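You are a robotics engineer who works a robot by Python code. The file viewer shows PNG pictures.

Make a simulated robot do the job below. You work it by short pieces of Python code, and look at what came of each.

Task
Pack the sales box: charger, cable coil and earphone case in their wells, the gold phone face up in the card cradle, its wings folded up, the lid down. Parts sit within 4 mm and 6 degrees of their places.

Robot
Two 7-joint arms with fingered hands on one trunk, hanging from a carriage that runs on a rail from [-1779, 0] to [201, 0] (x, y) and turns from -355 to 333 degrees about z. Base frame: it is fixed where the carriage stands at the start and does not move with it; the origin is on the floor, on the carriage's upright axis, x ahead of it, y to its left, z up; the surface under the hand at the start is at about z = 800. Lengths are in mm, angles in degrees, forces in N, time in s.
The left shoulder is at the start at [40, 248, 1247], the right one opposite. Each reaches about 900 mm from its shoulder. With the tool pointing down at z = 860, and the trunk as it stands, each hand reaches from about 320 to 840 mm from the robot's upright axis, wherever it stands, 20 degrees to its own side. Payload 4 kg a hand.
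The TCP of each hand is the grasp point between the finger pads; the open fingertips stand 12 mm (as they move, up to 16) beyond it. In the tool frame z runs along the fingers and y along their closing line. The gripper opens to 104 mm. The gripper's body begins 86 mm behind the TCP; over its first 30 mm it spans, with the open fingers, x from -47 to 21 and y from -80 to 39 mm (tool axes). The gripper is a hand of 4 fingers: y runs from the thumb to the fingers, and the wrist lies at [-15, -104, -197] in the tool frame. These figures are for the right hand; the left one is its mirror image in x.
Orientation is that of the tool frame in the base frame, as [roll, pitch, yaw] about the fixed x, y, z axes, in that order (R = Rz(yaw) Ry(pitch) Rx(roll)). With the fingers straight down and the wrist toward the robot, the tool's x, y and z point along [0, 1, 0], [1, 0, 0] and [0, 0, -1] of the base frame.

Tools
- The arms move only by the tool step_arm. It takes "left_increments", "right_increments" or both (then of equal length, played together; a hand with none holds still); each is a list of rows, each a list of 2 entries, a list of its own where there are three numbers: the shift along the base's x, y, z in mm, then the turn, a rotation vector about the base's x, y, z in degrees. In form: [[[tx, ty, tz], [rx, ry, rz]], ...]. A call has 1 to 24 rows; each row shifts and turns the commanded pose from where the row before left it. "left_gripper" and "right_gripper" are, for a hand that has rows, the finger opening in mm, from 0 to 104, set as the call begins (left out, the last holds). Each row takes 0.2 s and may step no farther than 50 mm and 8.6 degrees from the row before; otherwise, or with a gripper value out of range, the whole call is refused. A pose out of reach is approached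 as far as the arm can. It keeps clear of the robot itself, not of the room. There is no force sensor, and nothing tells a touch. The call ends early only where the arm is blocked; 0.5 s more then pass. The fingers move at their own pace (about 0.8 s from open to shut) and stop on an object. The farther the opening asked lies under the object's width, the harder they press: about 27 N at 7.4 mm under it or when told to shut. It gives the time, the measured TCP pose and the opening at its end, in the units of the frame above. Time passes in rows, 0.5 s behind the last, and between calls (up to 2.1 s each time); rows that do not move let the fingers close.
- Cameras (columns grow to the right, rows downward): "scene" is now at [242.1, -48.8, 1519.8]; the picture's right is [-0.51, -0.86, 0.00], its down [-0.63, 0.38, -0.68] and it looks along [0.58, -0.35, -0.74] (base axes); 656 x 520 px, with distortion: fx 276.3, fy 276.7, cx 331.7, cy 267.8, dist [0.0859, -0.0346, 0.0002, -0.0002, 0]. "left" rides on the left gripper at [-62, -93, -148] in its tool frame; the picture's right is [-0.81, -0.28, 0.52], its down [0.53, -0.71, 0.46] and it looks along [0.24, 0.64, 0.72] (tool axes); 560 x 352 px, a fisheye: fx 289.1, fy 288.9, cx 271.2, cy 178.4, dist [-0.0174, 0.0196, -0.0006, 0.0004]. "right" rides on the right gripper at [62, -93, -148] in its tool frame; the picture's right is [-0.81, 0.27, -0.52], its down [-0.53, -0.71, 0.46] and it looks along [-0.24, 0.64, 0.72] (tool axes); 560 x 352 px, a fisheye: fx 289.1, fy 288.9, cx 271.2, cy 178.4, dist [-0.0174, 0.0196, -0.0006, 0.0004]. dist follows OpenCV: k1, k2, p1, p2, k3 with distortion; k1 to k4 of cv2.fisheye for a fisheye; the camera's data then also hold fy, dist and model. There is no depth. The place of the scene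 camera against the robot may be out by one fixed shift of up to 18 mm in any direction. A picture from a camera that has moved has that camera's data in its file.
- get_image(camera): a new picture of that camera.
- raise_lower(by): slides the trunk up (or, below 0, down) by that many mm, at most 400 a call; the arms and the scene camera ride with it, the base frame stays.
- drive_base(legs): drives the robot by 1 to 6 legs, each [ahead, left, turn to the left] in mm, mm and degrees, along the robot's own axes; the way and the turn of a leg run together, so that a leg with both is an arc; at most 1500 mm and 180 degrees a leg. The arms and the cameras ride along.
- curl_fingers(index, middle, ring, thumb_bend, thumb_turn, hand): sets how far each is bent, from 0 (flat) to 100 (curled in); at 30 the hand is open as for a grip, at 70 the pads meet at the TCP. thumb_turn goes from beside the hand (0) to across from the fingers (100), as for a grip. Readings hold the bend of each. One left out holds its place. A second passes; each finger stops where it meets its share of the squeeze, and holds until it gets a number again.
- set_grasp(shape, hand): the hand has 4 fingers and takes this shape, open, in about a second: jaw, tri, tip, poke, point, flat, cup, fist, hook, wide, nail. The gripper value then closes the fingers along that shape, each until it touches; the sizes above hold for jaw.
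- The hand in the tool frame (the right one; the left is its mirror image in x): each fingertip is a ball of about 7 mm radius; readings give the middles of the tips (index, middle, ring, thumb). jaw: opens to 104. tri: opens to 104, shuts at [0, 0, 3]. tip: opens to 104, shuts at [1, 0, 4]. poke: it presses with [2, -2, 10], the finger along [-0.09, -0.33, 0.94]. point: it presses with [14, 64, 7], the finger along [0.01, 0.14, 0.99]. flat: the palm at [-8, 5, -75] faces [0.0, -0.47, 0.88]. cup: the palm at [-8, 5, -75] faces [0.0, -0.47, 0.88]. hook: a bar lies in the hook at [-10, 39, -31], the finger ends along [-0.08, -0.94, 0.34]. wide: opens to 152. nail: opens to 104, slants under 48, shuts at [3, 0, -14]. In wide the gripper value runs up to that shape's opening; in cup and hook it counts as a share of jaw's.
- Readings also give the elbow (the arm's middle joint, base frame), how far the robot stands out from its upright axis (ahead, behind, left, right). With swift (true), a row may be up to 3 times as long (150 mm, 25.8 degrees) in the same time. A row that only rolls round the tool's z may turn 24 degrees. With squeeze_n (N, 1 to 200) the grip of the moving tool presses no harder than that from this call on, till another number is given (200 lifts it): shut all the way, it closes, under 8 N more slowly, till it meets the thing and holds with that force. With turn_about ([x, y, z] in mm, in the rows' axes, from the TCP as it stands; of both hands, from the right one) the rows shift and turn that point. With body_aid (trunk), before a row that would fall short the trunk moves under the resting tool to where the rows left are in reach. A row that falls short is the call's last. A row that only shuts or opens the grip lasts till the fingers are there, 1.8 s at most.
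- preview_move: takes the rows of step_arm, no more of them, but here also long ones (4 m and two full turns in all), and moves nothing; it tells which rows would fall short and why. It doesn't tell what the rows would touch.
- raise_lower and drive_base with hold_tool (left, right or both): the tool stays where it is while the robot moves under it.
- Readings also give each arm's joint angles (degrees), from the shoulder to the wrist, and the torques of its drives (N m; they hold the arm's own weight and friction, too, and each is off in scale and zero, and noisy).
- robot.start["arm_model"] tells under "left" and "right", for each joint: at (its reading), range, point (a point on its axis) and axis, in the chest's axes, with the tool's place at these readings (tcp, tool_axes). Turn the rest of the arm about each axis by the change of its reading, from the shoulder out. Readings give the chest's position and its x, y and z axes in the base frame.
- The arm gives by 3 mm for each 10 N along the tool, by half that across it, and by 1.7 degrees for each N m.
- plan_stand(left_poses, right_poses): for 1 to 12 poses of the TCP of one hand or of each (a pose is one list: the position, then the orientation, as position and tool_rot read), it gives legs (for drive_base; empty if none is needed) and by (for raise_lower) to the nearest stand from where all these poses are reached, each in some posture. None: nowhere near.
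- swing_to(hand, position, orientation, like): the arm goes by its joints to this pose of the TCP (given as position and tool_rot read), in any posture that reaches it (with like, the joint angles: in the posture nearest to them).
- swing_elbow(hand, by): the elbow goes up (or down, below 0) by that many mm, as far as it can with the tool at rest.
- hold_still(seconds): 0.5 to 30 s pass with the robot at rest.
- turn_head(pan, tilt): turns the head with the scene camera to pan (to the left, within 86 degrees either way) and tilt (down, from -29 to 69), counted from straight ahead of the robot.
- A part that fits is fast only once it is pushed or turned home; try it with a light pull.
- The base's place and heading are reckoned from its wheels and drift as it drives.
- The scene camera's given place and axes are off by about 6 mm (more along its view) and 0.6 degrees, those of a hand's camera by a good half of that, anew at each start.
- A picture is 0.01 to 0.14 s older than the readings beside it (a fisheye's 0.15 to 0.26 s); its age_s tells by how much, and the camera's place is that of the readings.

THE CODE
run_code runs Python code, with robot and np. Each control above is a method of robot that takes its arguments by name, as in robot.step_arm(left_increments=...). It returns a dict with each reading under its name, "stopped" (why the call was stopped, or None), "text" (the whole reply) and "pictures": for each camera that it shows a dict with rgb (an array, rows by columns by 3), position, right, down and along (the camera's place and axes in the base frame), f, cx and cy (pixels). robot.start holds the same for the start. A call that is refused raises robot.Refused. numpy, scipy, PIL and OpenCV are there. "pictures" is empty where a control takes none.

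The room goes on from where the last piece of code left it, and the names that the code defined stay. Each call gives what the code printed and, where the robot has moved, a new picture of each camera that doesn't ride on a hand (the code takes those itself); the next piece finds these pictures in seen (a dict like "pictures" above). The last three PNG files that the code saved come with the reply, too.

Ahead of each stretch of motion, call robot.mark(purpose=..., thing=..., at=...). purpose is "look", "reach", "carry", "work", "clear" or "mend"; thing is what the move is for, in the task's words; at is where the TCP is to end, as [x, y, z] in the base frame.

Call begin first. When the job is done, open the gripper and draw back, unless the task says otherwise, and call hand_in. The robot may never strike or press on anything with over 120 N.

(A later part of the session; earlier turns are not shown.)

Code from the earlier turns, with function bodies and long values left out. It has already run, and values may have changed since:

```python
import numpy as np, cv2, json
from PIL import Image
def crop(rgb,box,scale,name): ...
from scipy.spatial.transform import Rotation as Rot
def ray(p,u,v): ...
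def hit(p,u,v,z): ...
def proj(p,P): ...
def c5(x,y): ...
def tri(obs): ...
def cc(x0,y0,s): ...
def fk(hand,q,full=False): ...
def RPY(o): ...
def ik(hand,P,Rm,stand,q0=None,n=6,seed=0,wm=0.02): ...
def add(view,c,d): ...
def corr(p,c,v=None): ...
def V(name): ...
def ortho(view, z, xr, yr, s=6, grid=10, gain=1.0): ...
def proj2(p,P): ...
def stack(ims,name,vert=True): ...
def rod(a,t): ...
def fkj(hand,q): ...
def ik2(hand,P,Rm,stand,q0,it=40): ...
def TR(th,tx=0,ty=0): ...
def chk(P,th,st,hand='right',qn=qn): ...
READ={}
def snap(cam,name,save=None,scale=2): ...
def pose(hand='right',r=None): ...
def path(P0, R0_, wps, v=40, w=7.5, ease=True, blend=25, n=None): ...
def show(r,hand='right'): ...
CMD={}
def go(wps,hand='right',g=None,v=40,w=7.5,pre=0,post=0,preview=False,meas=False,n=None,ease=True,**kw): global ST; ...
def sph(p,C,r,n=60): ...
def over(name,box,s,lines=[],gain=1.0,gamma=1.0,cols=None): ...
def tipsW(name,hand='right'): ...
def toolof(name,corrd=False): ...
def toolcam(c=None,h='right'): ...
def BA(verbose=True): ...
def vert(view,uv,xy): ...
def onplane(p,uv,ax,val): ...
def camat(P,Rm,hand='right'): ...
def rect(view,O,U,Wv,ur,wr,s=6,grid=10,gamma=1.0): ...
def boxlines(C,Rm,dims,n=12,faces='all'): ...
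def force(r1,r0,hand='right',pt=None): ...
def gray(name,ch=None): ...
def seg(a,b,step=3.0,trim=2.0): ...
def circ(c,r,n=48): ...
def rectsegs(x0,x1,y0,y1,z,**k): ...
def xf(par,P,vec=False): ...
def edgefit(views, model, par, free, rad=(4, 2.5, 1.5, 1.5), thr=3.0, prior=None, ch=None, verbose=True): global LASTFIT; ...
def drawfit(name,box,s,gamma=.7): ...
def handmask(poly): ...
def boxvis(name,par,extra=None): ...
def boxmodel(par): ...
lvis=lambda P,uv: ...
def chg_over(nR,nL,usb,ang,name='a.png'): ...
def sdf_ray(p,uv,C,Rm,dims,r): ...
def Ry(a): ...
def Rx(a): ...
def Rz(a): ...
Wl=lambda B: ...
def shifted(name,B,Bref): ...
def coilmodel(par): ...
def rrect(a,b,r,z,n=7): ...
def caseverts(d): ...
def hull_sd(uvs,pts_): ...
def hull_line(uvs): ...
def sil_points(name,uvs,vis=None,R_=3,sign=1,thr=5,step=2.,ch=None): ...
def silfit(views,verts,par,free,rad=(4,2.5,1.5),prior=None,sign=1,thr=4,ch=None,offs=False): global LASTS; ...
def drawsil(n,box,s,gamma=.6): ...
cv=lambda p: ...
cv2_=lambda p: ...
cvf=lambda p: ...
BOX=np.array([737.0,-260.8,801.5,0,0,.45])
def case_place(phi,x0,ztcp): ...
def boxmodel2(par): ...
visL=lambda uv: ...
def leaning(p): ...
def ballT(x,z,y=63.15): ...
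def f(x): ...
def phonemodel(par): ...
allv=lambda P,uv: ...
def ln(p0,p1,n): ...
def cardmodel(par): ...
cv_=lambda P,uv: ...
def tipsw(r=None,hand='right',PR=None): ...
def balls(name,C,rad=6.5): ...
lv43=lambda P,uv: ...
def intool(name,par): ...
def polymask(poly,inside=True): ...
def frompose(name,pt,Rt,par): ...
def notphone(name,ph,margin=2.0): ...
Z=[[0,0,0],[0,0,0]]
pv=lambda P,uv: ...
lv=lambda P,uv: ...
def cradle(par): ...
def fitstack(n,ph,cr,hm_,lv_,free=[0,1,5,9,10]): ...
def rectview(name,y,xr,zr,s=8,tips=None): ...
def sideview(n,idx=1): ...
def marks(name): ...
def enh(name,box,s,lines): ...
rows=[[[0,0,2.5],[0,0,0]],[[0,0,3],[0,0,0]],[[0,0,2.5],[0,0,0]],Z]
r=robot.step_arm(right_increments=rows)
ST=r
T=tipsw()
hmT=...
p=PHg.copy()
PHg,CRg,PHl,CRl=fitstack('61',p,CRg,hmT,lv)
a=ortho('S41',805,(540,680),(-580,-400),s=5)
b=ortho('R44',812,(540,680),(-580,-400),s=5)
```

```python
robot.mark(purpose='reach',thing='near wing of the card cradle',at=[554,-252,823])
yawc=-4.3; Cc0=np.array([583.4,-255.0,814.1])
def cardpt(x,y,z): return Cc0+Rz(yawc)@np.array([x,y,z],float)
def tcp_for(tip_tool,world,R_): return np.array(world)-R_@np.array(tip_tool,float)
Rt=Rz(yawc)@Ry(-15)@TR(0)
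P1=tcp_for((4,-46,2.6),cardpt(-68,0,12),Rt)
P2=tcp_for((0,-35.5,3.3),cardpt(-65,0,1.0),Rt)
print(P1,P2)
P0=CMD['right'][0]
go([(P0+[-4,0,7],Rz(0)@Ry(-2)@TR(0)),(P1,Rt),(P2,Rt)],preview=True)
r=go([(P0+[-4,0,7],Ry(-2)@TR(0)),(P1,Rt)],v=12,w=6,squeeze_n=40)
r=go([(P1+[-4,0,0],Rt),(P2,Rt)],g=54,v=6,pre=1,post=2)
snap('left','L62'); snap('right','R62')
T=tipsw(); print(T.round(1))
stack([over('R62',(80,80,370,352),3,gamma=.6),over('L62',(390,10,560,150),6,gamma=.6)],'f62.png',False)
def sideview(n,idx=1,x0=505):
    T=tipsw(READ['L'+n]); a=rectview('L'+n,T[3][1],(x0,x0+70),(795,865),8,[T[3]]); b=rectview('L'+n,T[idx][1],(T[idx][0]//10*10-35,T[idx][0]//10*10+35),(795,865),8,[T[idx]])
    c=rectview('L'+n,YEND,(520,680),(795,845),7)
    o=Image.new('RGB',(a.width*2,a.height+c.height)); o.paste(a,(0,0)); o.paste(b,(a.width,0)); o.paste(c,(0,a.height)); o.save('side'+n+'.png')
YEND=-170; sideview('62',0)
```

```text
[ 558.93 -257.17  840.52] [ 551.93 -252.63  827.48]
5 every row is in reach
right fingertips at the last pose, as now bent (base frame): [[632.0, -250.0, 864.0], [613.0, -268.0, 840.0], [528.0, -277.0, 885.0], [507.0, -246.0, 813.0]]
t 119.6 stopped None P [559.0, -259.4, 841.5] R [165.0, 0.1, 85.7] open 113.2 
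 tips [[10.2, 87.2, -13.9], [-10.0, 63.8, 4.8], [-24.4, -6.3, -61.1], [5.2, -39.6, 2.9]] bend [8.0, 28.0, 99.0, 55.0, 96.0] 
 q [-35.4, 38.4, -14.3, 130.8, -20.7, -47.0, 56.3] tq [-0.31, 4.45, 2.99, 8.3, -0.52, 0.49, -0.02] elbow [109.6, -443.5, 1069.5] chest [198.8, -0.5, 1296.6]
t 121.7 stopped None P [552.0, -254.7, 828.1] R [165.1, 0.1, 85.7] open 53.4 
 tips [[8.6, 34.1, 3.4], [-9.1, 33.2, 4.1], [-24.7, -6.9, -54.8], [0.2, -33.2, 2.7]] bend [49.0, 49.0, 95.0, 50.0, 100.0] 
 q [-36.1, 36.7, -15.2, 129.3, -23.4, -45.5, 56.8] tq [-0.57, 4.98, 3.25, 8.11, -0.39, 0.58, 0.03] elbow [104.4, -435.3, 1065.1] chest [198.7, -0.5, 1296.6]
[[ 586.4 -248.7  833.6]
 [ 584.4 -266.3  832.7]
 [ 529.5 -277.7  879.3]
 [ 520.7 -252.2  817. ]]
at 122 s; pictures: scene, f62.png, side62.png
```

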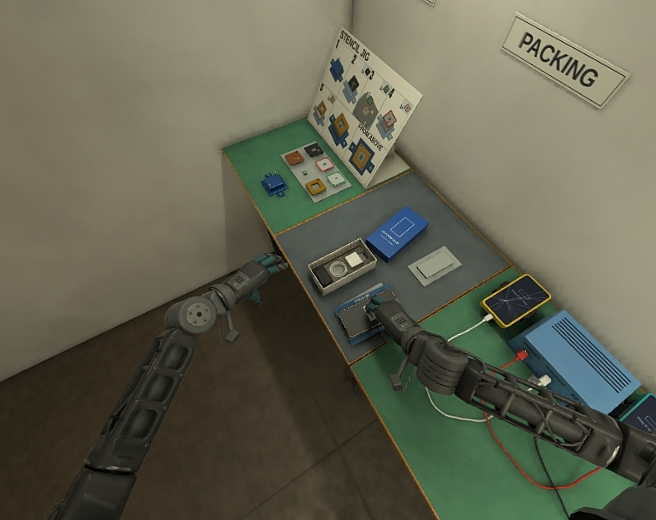

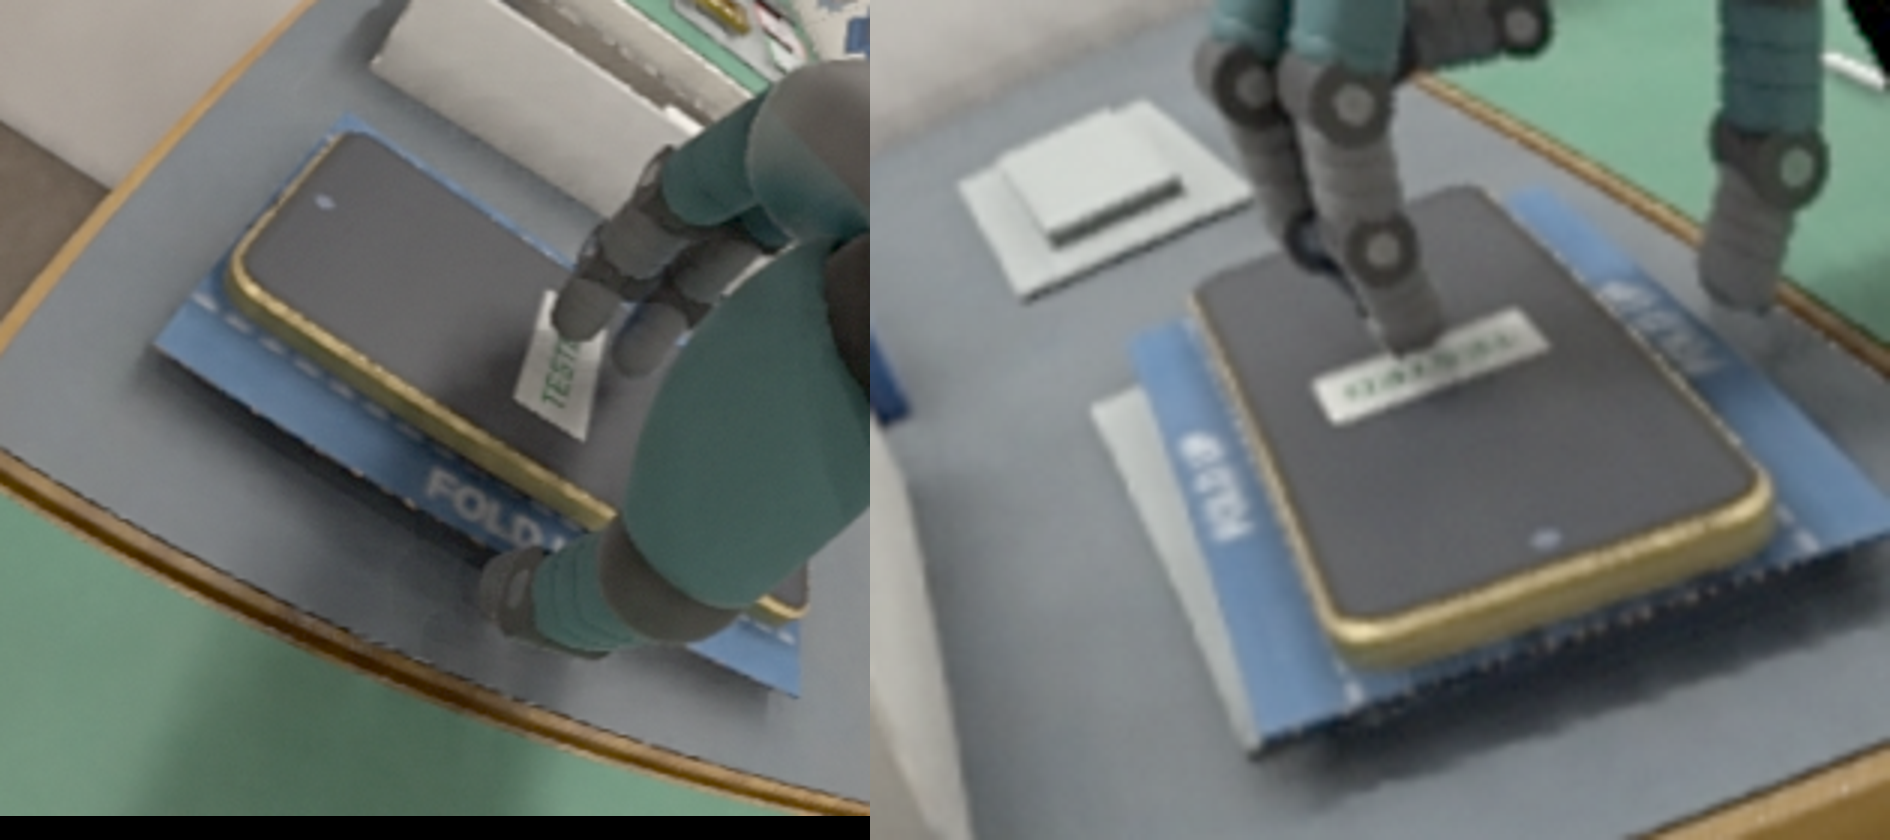

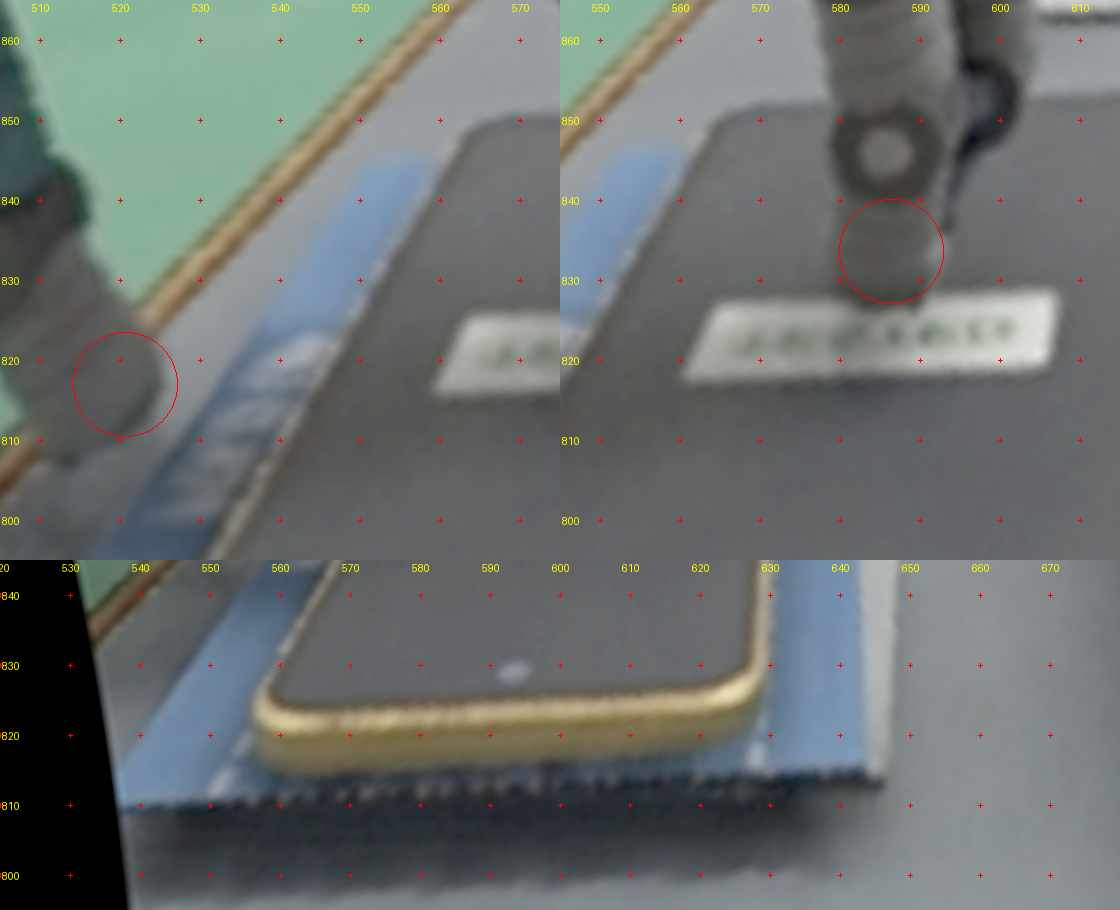

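```python
hmT=handmask([(235,285),(240,258),(278,250),(288,210),(280,205),(260,190),(265,165),(290,135),(335,95),(560,95),(560,352),(440,352),(385,250),(330,292),(280,305),(245,300)])
lv62=lambda P,uv:~((uv[:,0]>455)&(uv[:,0]<490)&(uv[:,1]<72))&~((uv[:,0]>525)&(uv[:,1]<64))
PHg,CRg,PHl,CRl=fitstack('62',PHg,CRg,hmT,lv62)
def tipscard(n,cr):
    Rm=Rot.from_euler('xyz',cr[3:6],degrees=True).as_matrix(); T=tipsw(READ['R'+n],PR=toolof('R'+n)); return (T-cr[:3])@Rm
print(tipscard('62',CRg).round(1))
```

```text
fit [ 583.31 -254.64  822.01   -0.2    -0.31   -5.16   71.65  159.62   43.89   19.42    3.19] n [81] med 0.1
fit [ 583.78 -254.85  813.21   -0.2    -0.31   -4.24   40.     14.4   170.     -2.65   -0.1 ] n [85] med 0.19
fit [ 583.28 -255.94  821.16   -0.52    0.08   -5.12   71.65  159.62   43.89   19.42    3.19] n [123] med 0.1
fit [ 582.95 -255.7   813.05   -0.52    0.08   -4.23   40.     14.4   170.     -3.33   -1.15] n [132] med 0.1
tool [ 552.4  -253.45  827.8 ]
[[  2.5   7.6  20. ]
 [  1.8 -10.1  19.1]
 [-51.7 -25.7  66.1]
 [-62.8  -0.8   3.8]]
at 122 s; pictures: fit62.png
```

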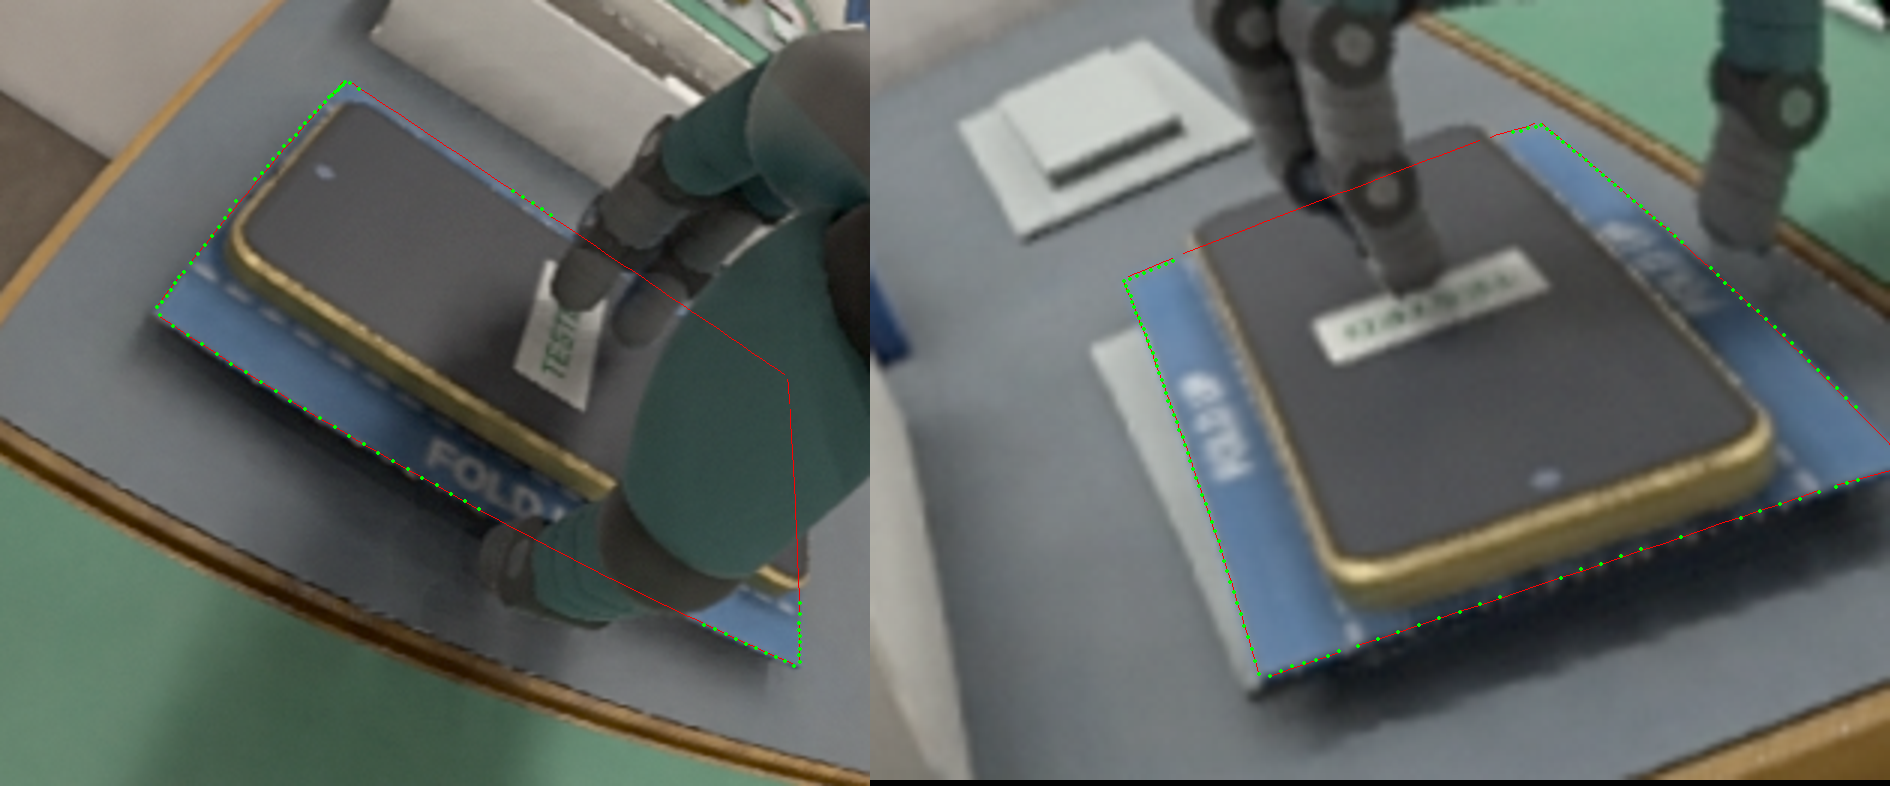

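```python
r0=ST
Rt=Rz(yawc)@Ry(-16.5)@TR(0); P=CMD['right'][0]+[-1.3,0,-7.3]
r=go([(P,Rt)],n=3,post=1)
print(force(r,r0))
snap('left','L63'); snap('right','R63')
PHg,CRg,PHl,CRl=fitstack('63',PHg,CRg,hmT,lv62); print(tipscard('63',CRg).round(1)); sideview('63',0,500)
```

```text
t 122.6 stopped None P [551.2, -253.1, 822.2] R [163.4, 0.3, 85.6] open 53.5 
 tips [[8.6, 34.1, 3.4], [-9.1, 33.2, 4.1], [-24.7, -6.9, -54.8], [0.2, -33.2, 2.7]] bend [49.0, 49.0, 95.0, 50.0, 100.0] 
 q [-37.1, 34.9, -15.0, 127.9, -27.3, -42.7, 58.2] tq [-1.6, 3.72, 2.23, 6.7, -0.31, 0.49, 0.08] elbow [95.8, -426.2, 1064.4] chest [198.5, -0.6, 1296.7]
(array([-1.03, -0.84,  3.69]), array([ 0.36,  1.09,  0.26,  0.1 ,  0.22,  0.01, -0.05]), array([-0.34, -3.62,  5.5 ]), array([0.55, 0.74, 0.66]))
fit [ 582.96 -253.83  822.33   -0.52   -0.44   -5.38   71.65  159.62   43.89   19.42    3.19] n [70] med 0.11
fit [ 584.31 -254.12  813.53   -0.52   -0.44   -4.36   40.     14.4   170.     -6.33   -2.71] n [71] med 0.21
fit [ 583.1  -255.65  820.99   -0.46    0.07   -5.14   71.65  159.62   43.89   19.42    3.19] n [124] med 0.1
fit [ 582.73 -255.35  812.88   -0.46    0.07   -4.25   40.     14.4   170.     -3.34   -1.01] n [134] med 0.1
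tool [ 551.4  -253.4   821.76]
[[  0.9   6.8  14.6]
 [  0.3 -10.9  13.6]
 [-54.5 -26.8  59.2]
 [-64.   -1.7  -3.3]]
at 123 s; pictures: scene, fit63.png, side63.png
```

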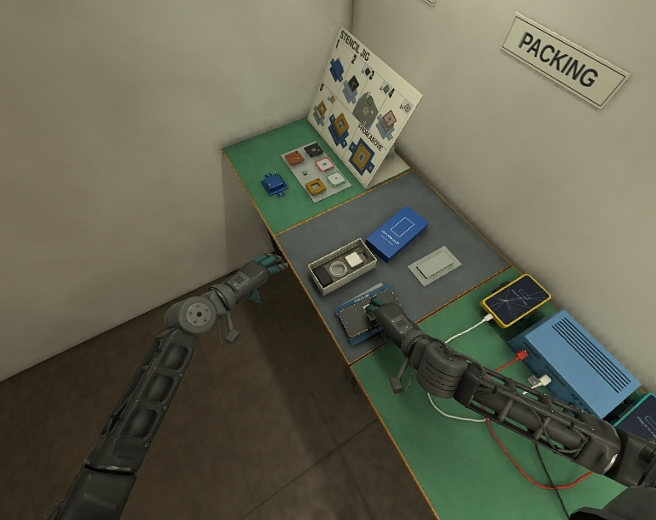

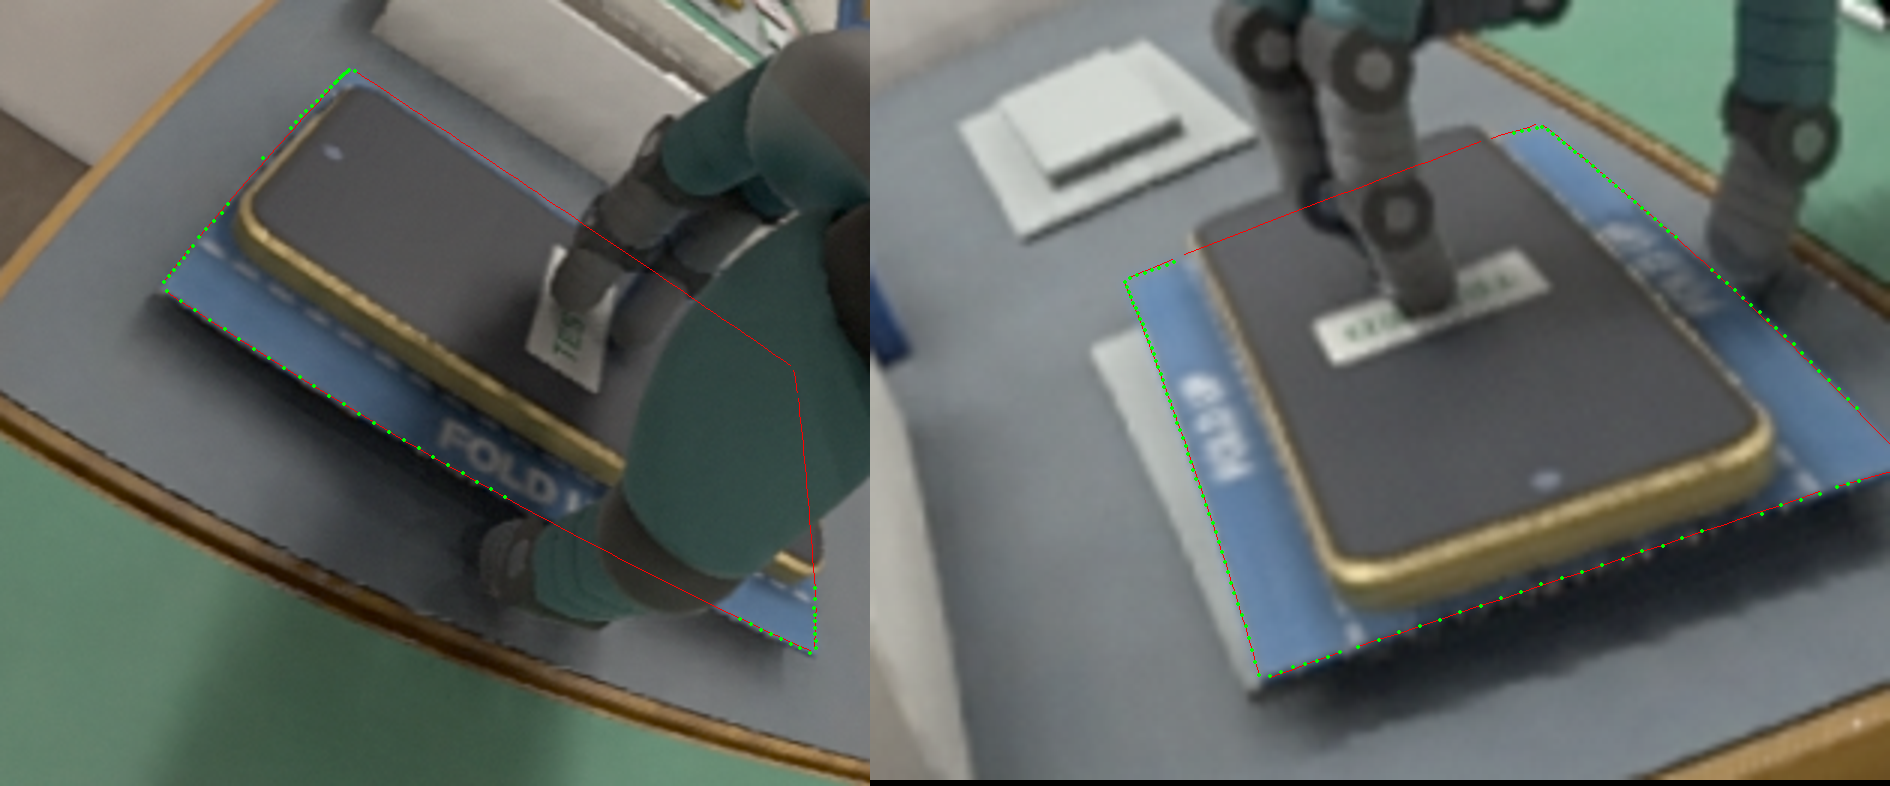

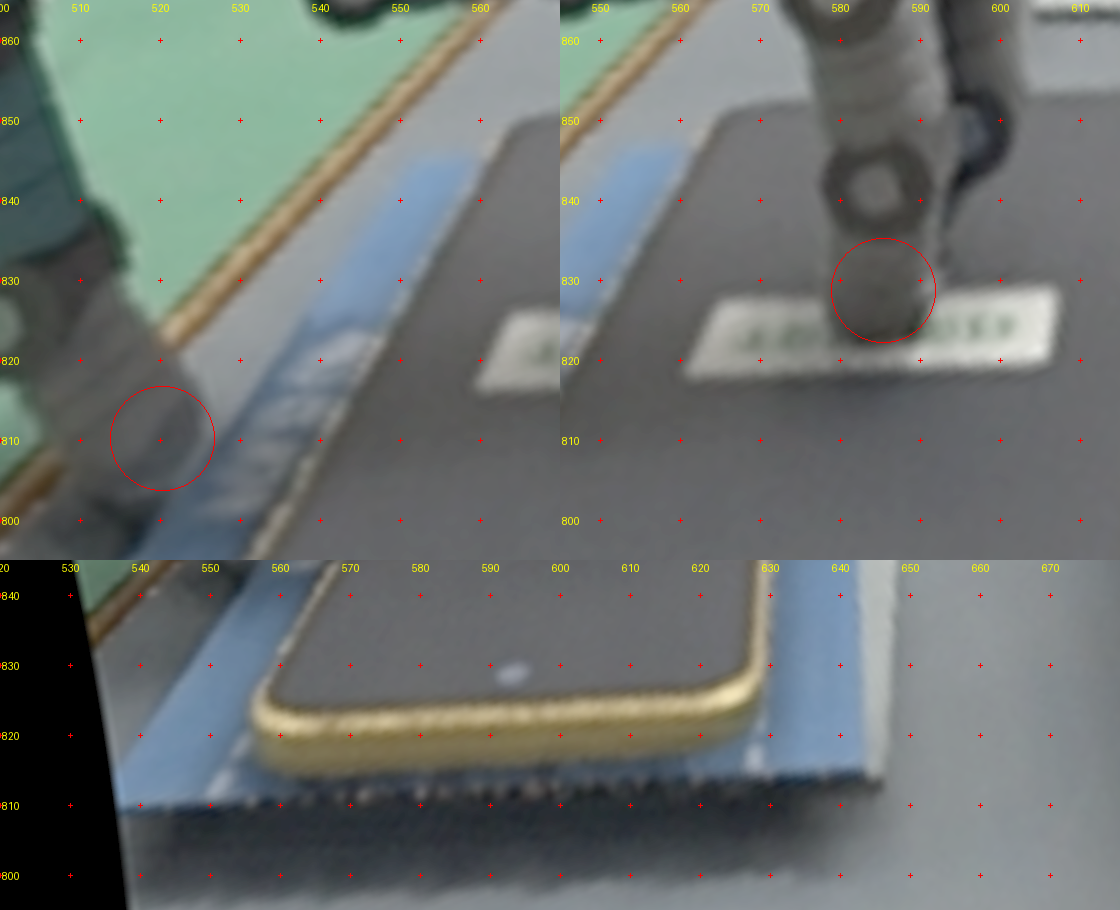

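```python
robot.mark(purpose='work',thing='near wing of the card cradle',at=[551,-252,819])
def about(tip_tool,dR,shift=(0,0,0)):
    P,R_=CMD['right']; w=P+R_@np.array(tip_tool,float); R2=dR@R_; return w-R2@np.array(tip_tool,float)+np.array(shift,float),R2
dR=Rz(yawc)@Ry(-1.6)@Rz(-yawc)
r=go([about((0,33.6,10),dR,(0,0,-0.5))],n=1); r1=r
r=robot.curl_fingers(thumb_bend=60,hand='right'); ST=r; show(r)
print(force(r,r0)[0])
snap('left','L64'); snap('right','R64')
stack([over('R64',(60,80,400,352),3,gamma=.6),over('L64',(390,10,560,150),6,gamma=.6)],'f64.png',False); sideview('64',0,500)
```

```text
t 123.3 stopped None P [550.4, -252.7, 821.9] R [162.0, 0.0, 85.8] open 53.9 
 tips [[8.6, 34.1, 3.4], [-9.1, 33.2, 4.1], [-24.7, -6.9, -54.8], [0.2, -33.2, 2.7]] bend [49.0, 49.0, 95.0, 49.0, 100.0] 
 q [-38.3, 34.0, -14.4, 127.8, -29.6, -40.7, 59.3] tq [-1.84, 4.45, 1.64, 4.61, -0.08, -0.03, -0.15] elbow [88.7, -422.9, 1061.2] chest [198.7, -0.8, 1296.8]
t 124.4 stopped None P [549.9, -252.7, 820.8] R [161.5, 0.2, 85.7] open 42.4 
 tips [[8.6, 34.1, 3.4], [-9.2, 35.4, 4.3], [-24.7, -6.9, -54.8], [2.1, -22.0, 3.0]] bend [49.0, 48.0, 95.0, 60.0, 100.0] 
 q [-38.4, 33.4, -14.4, 127.3, -30.7, -40.2, 59.6] tq [-1.45, 3.5, 2.9, 6.76, -0.39, 0.38, 0.04] elbow [89.1, -419.5, 1060.0] chest [198.6, -0.5, 1296.6]
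[-0.85 -0.04  3.04]
at 124 s; pictures: scene, side64.png
```

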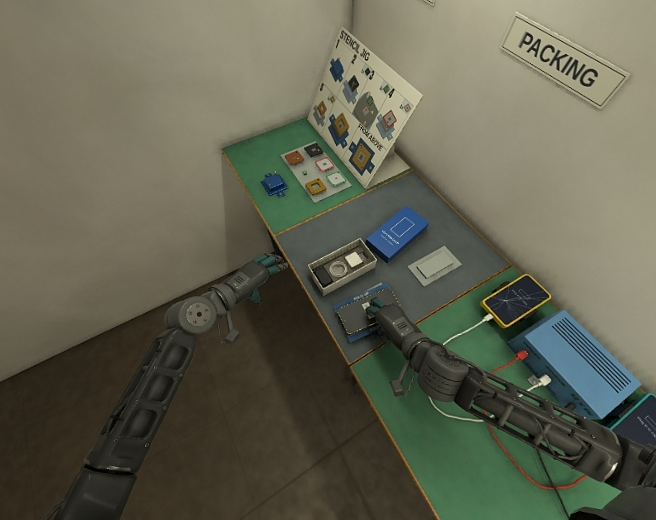

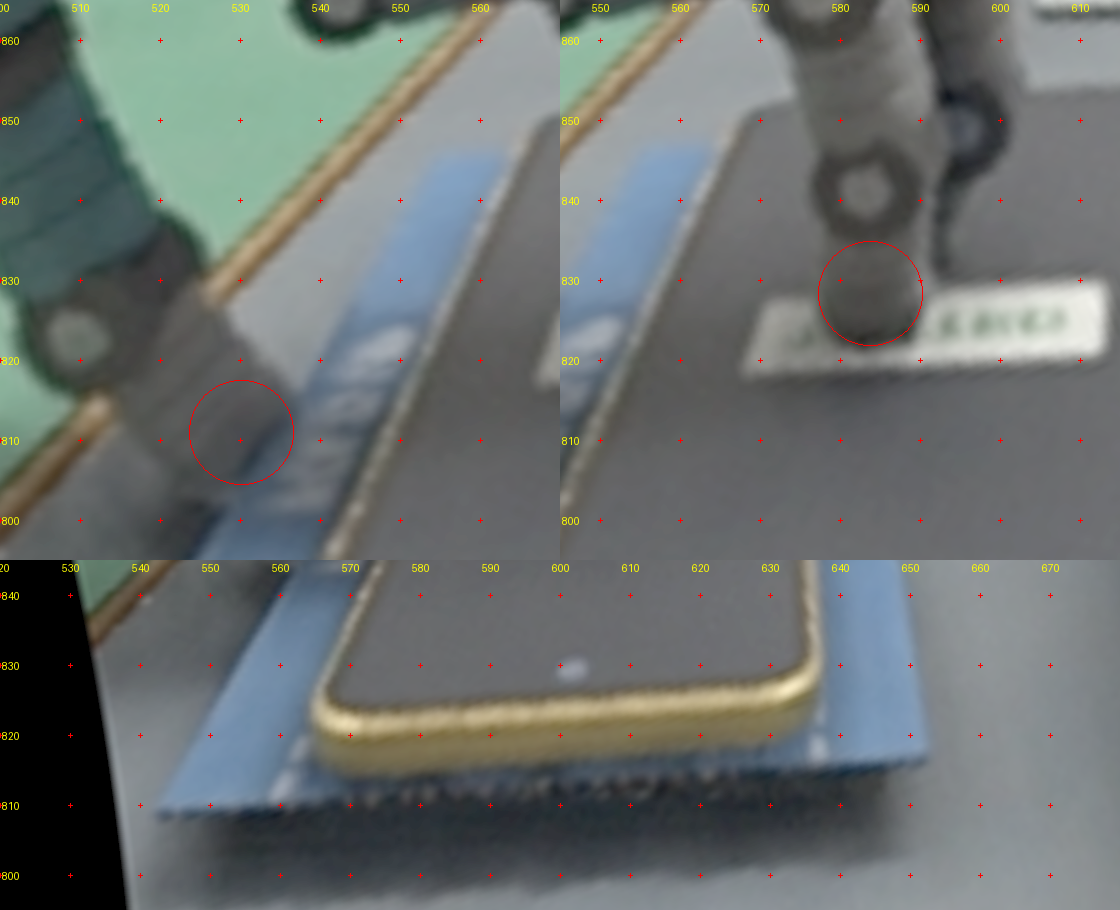

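```python
hmT=handmask([(245,270),(250,235),(280,225),(288,210),(280,205),(260,190),(265,165),(290,135),(335,95),(560,95),(560,352),(440,352),(385,250),(330,280),(280,290),(250,285)])
lv64=lambda P,uv:~((uv[:,0]>455)&(uv[:,0]<490)&(uv[:,1]<74))&~((uv[:,0]>515)&(uv[:,1]<70))
p=PHg.copy(); p[0]+=7
PHg,CRg,PHl,CRl=fitstack('64',p,CRg,hmT,lv64); print(tipscard('64',CRg).round(1))
stack([enh('L64',(500,25,550,85),16,[]),enh('R64',(215,215,310,300),11,[])],'th64.png',False)
```

```text
fit [ 590.12 -254.81  822.57   -0.24   -0.21   -6.96   71.65  159.62   43.89   19.42    3.19] n [60] med 0.1
fit [ 590.63 -255.09  813.77   -0.24   -0.21   -6.12   40.     14.4   170.     -0.36   -0.85] n [69] med 0.12
fit [ 589.55 -256.    821.17   -0.44   -0.01   -7.06   71.65  159.62   43.89   19.42    3.19] n [118] med 0.09
fit [ 589.44 -255.5   813.06   -0.44   -0.01   -6.19   40.     14.4   170.     -0.27   -2.28] n [134] med 0.1
tool [ 551.21 -253.45  820.82]
[[ -6.2   7.1  14.5]
 [ -4.1 -10.6  14. ]
 [-62.  -28.   57.2]
 [-59.4  -1.2  -2.5]]
at 124 s; pictures: fit64.png, th64.png
```

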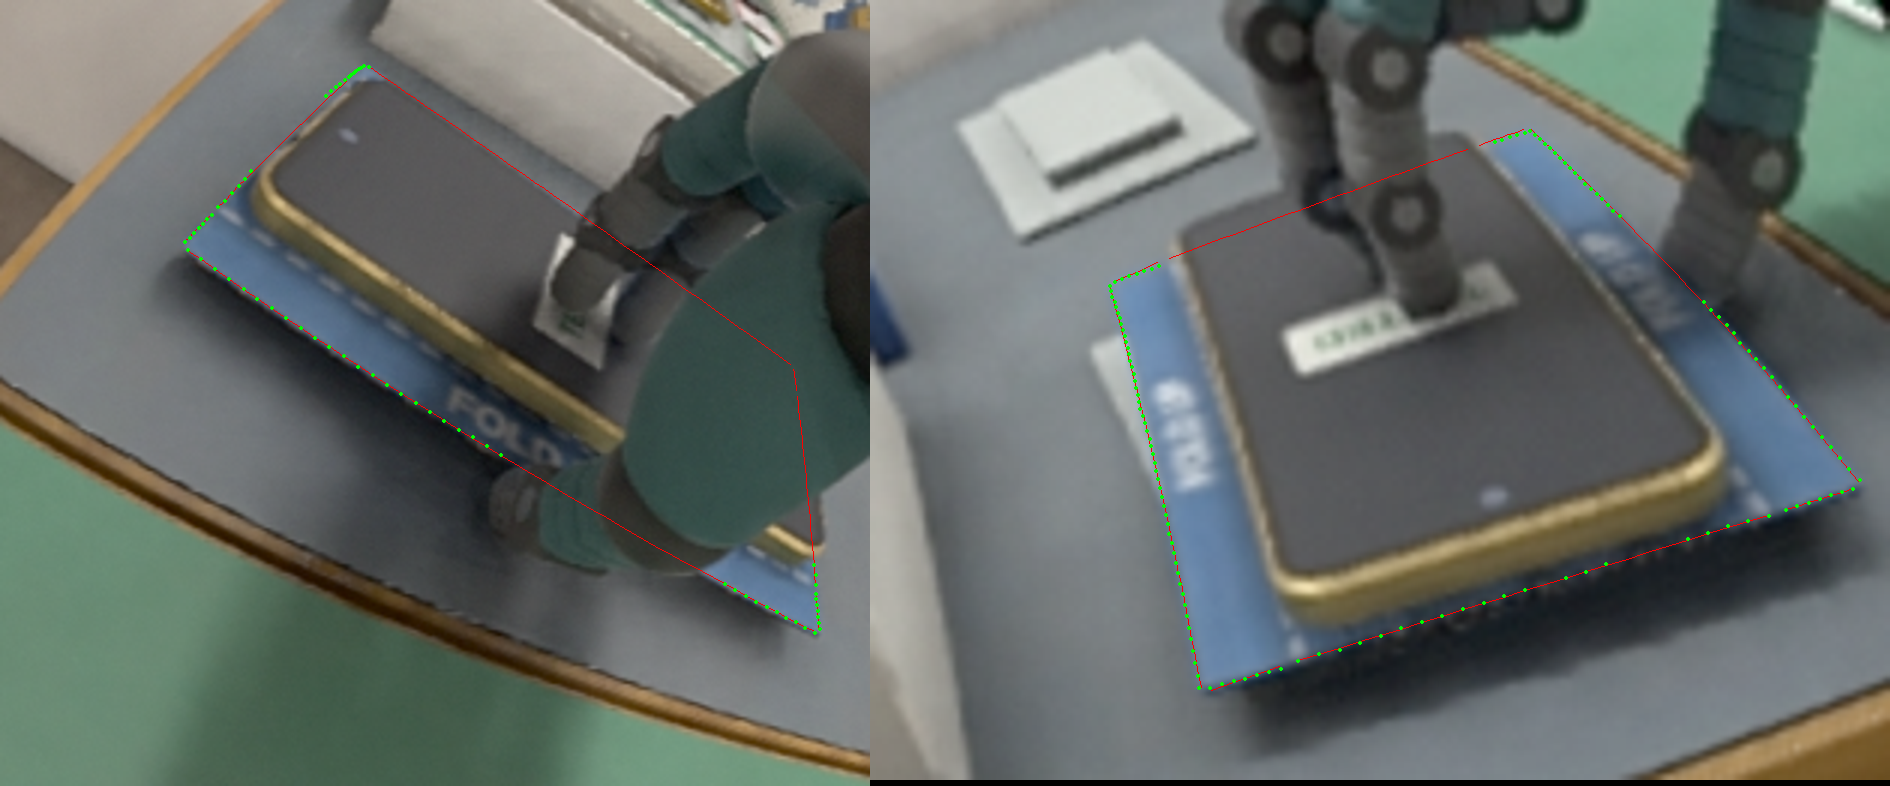

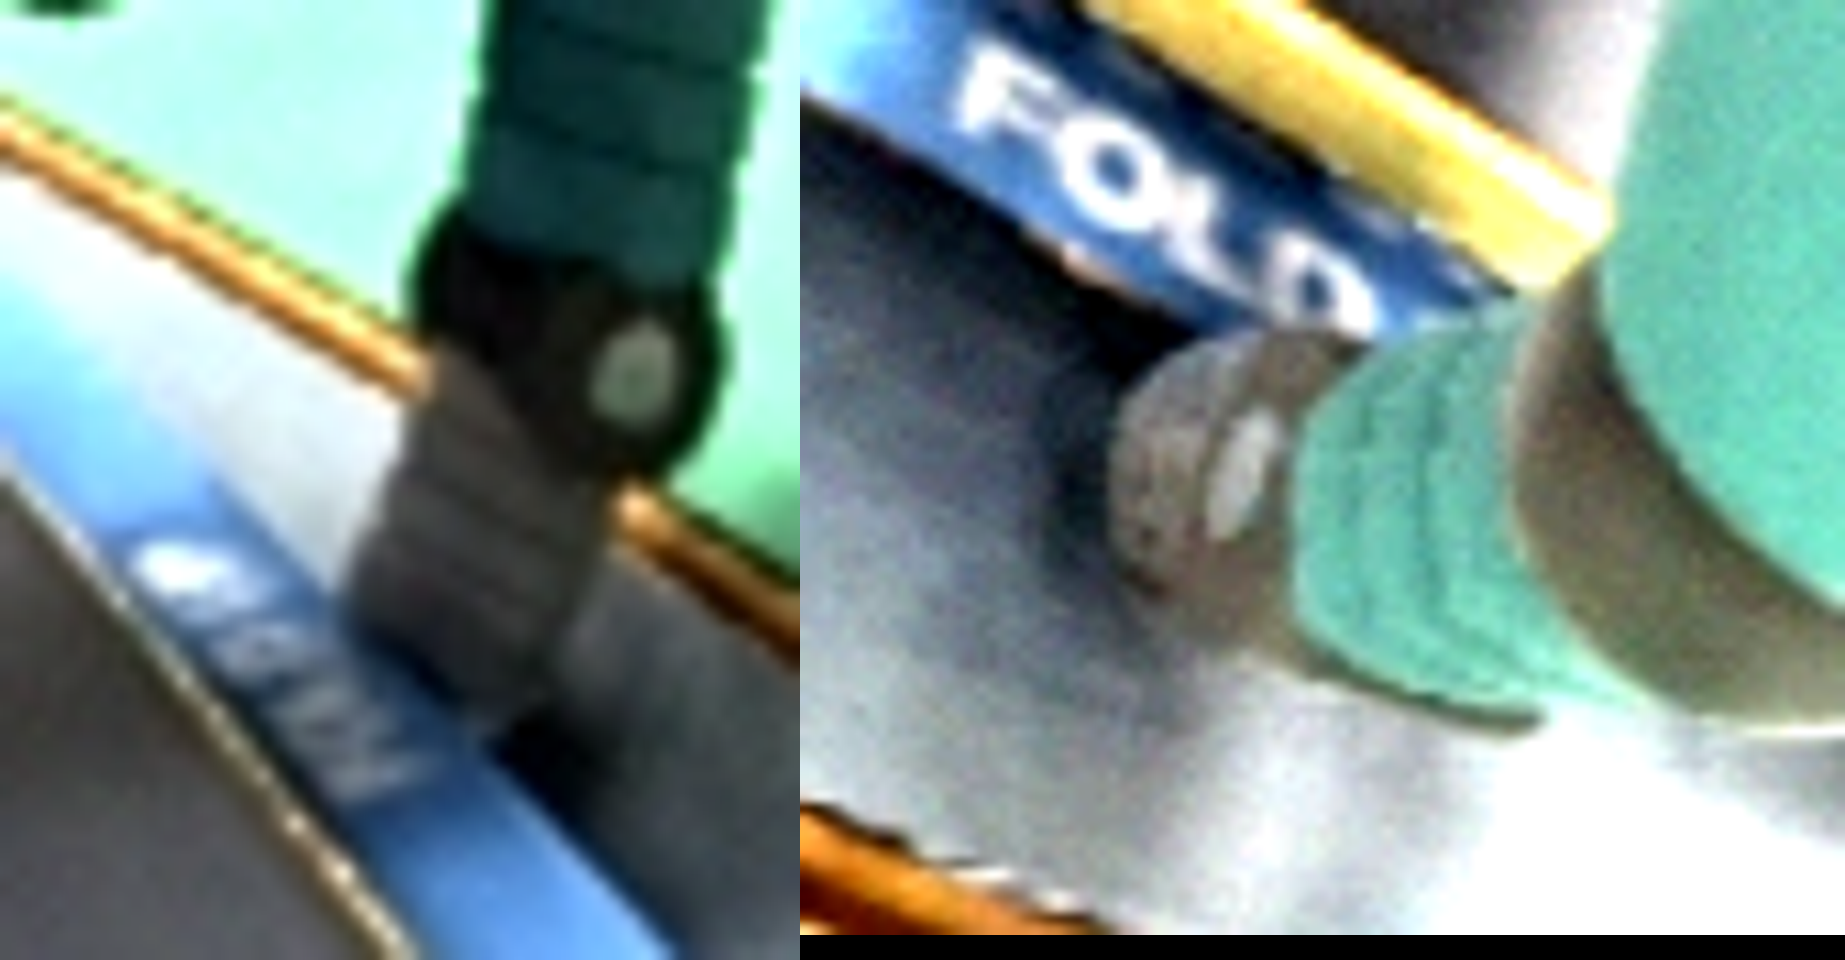

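```python
dR=Rz(yawc)@Ry(4.2)@Rz(-yawc)
r=go([about((0,34.5,10),dR,(0.6,0,-1.6))],n=2)
print(force(r,r0)[0])
snap('left','L65a'); snap('right','R65a')
r=robot.curl_fingers(thumb_bend=65,hand='right'); ST=r; show(r)
print(force(r,r0)[0])
snap('left','L65'); snap('right','R65')
stack([over('L65a',(440,20,560,150),7,gamma=.6),over('L65',(440,20,560,150),7,gamma=.6)],'f65.png',False); sideview('65',0,500)
```

```text
t 125.3 stopped None P [551.7, -253.7, 823.4] R [165.7, 0.1, 85.8] open 42.2 
 tips [[9.1, 34.8, 3.7], [-9.2, 35.4, 4.3], [-24.7, -6.9, -54.8], [0.1, -21.7, 3.1]] bend [49.0, 48.0, 95.0, 60.0, 100.0] 
 q [-35.7, 36.3, -15.4, 128.6, -23.0, -45.4, 56.4] tq [-1.78, 4.79, 2.52, 5.42, -0.01, 0.19, 0.04] elbow [104.9, -433.3, 1064.3] chest [198.7, -0.7, 1296.7]
[-2.05 -0.28  6.8 ]
t 126.6 stopped None P [552.2, -253.7, 823.7] R [165.7, 0.1, 85.8] open 36.6 
 tips [[9.1, 34.8, 3.7], [-9.2, 35.4, 4.3], [-24.7, -6.9, -54.8], [0.8, -15.6, 3.9]] bend [48.0, 48.0, 95.0, 67.0, 100.0] 
 q [-35.7, 36.4, -15.4, 128.6, -22.8, -45.5, 56.4] tq [-1.72, 3.84, 2.05, 5.21, -0.05, 0.04, 0.01] elbow [104.3, -435.0, 1065.7] chest [198.8, -0.6, 1296.7]
[-1.71 -0.09  7.13]
at 127 s; pictures: scene, f65.png, side65.png
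```

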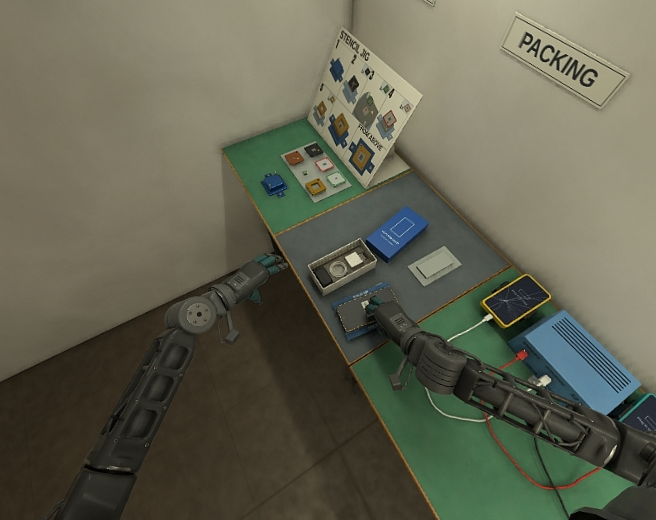

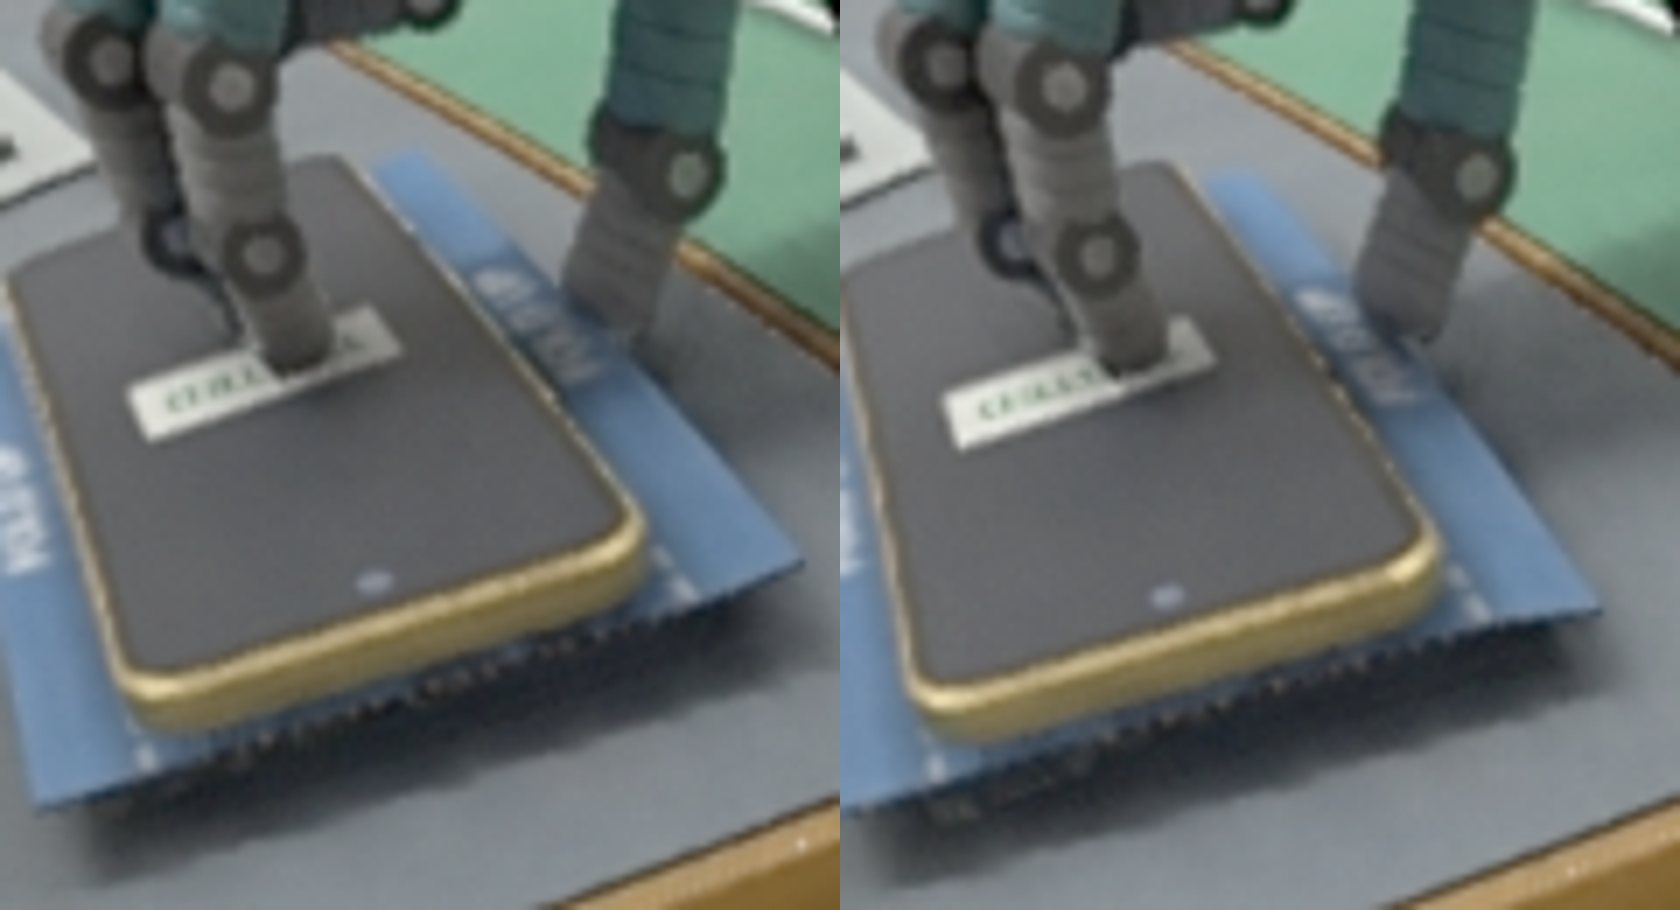

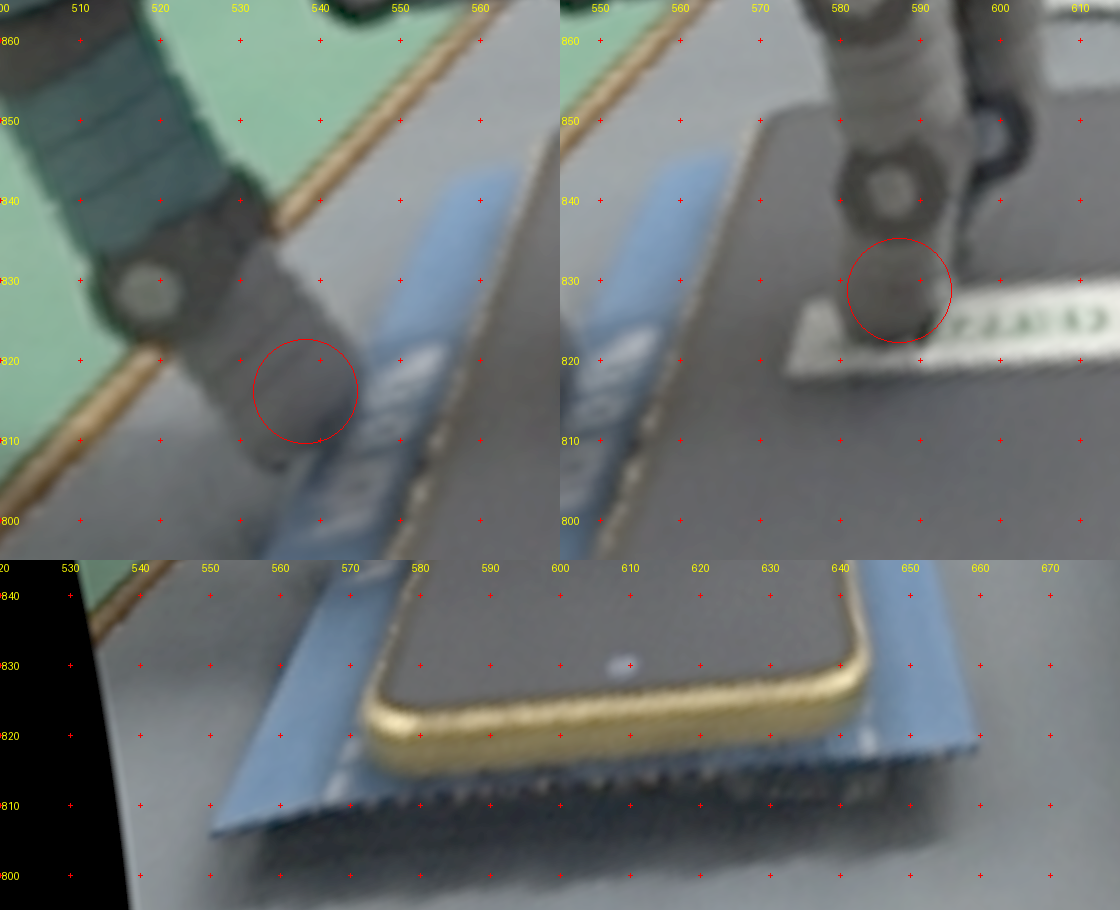

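```python
hmT=handmask([(245,262),(250,225),(280,215),(288,210),(280,205),(260,190),(265,165),(290,135),(335,95),(560,95),(560,352),(440,352),(385,250),(330,275),(280,282),(250,275)])
p=PHg.copy(); p[0]+=5; p[5]-=1.5; c=CRg.copy(); c[9]=-10
PHg,CRg,PHl,CRl=fitstack('65',p,c,hmT,lv64); print(tipscard('65',CRg).round(1))
def rel(ph,cr):
    Rm=Rot.from_euler('xyz',cr[3:6],degrees=True).as_matrix(); return ((ph[:3]-cr[:3])@Rm).round(1),round(ph[5]-cr[5],1)
print(rel(PHg,CRg),rel(PHl,CRl))
BOX=edgefit({'L65':boxvis('L65',BOX)},boxmodel,BOX,[0,1,5]) 
```

```text
fit [ 594.16 -256.19  822.39   -0.4    -0.07   -8.55   71.65  159.62   43.89   19.42    3.19] n [60] med 0.1
fit [ 594.42 -256.7   813.59   -0.4    -0.07   -7.95   40.     14.4   170.    -11.11   -0.92] n [64] med 0.12
fit [ 594.81 -257.2   820.9    -0.52    0.06   -8.72   71.65  159.62   43.89   19.42    3.19] n [116] med 0.1
fit [ 594.51 -256.55  812.79   -0.52    0.06   -7.84   40.     14.4   170.     -9.69    0.19] n [139] med 0.18
tool [ 551.12 -254.09  823.2 ]
[[ -9.2   7.8  14.5]
 [ -7.3 -10.4  14. ]
 [-61.6 -29.5  61.1]
 [-57.4  -3.6   2.1]]
(array([-0.3,  0.4,  8.8]), np.float64(-0.6)) (array([ 0.4, -0.7,  8.1]), np.float64(-0.9))
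fit [ 737.68 -258.34  801.5     0.      0.      0.23] n [161] med 0.11
at 127 s; pictures: fit65.png
```

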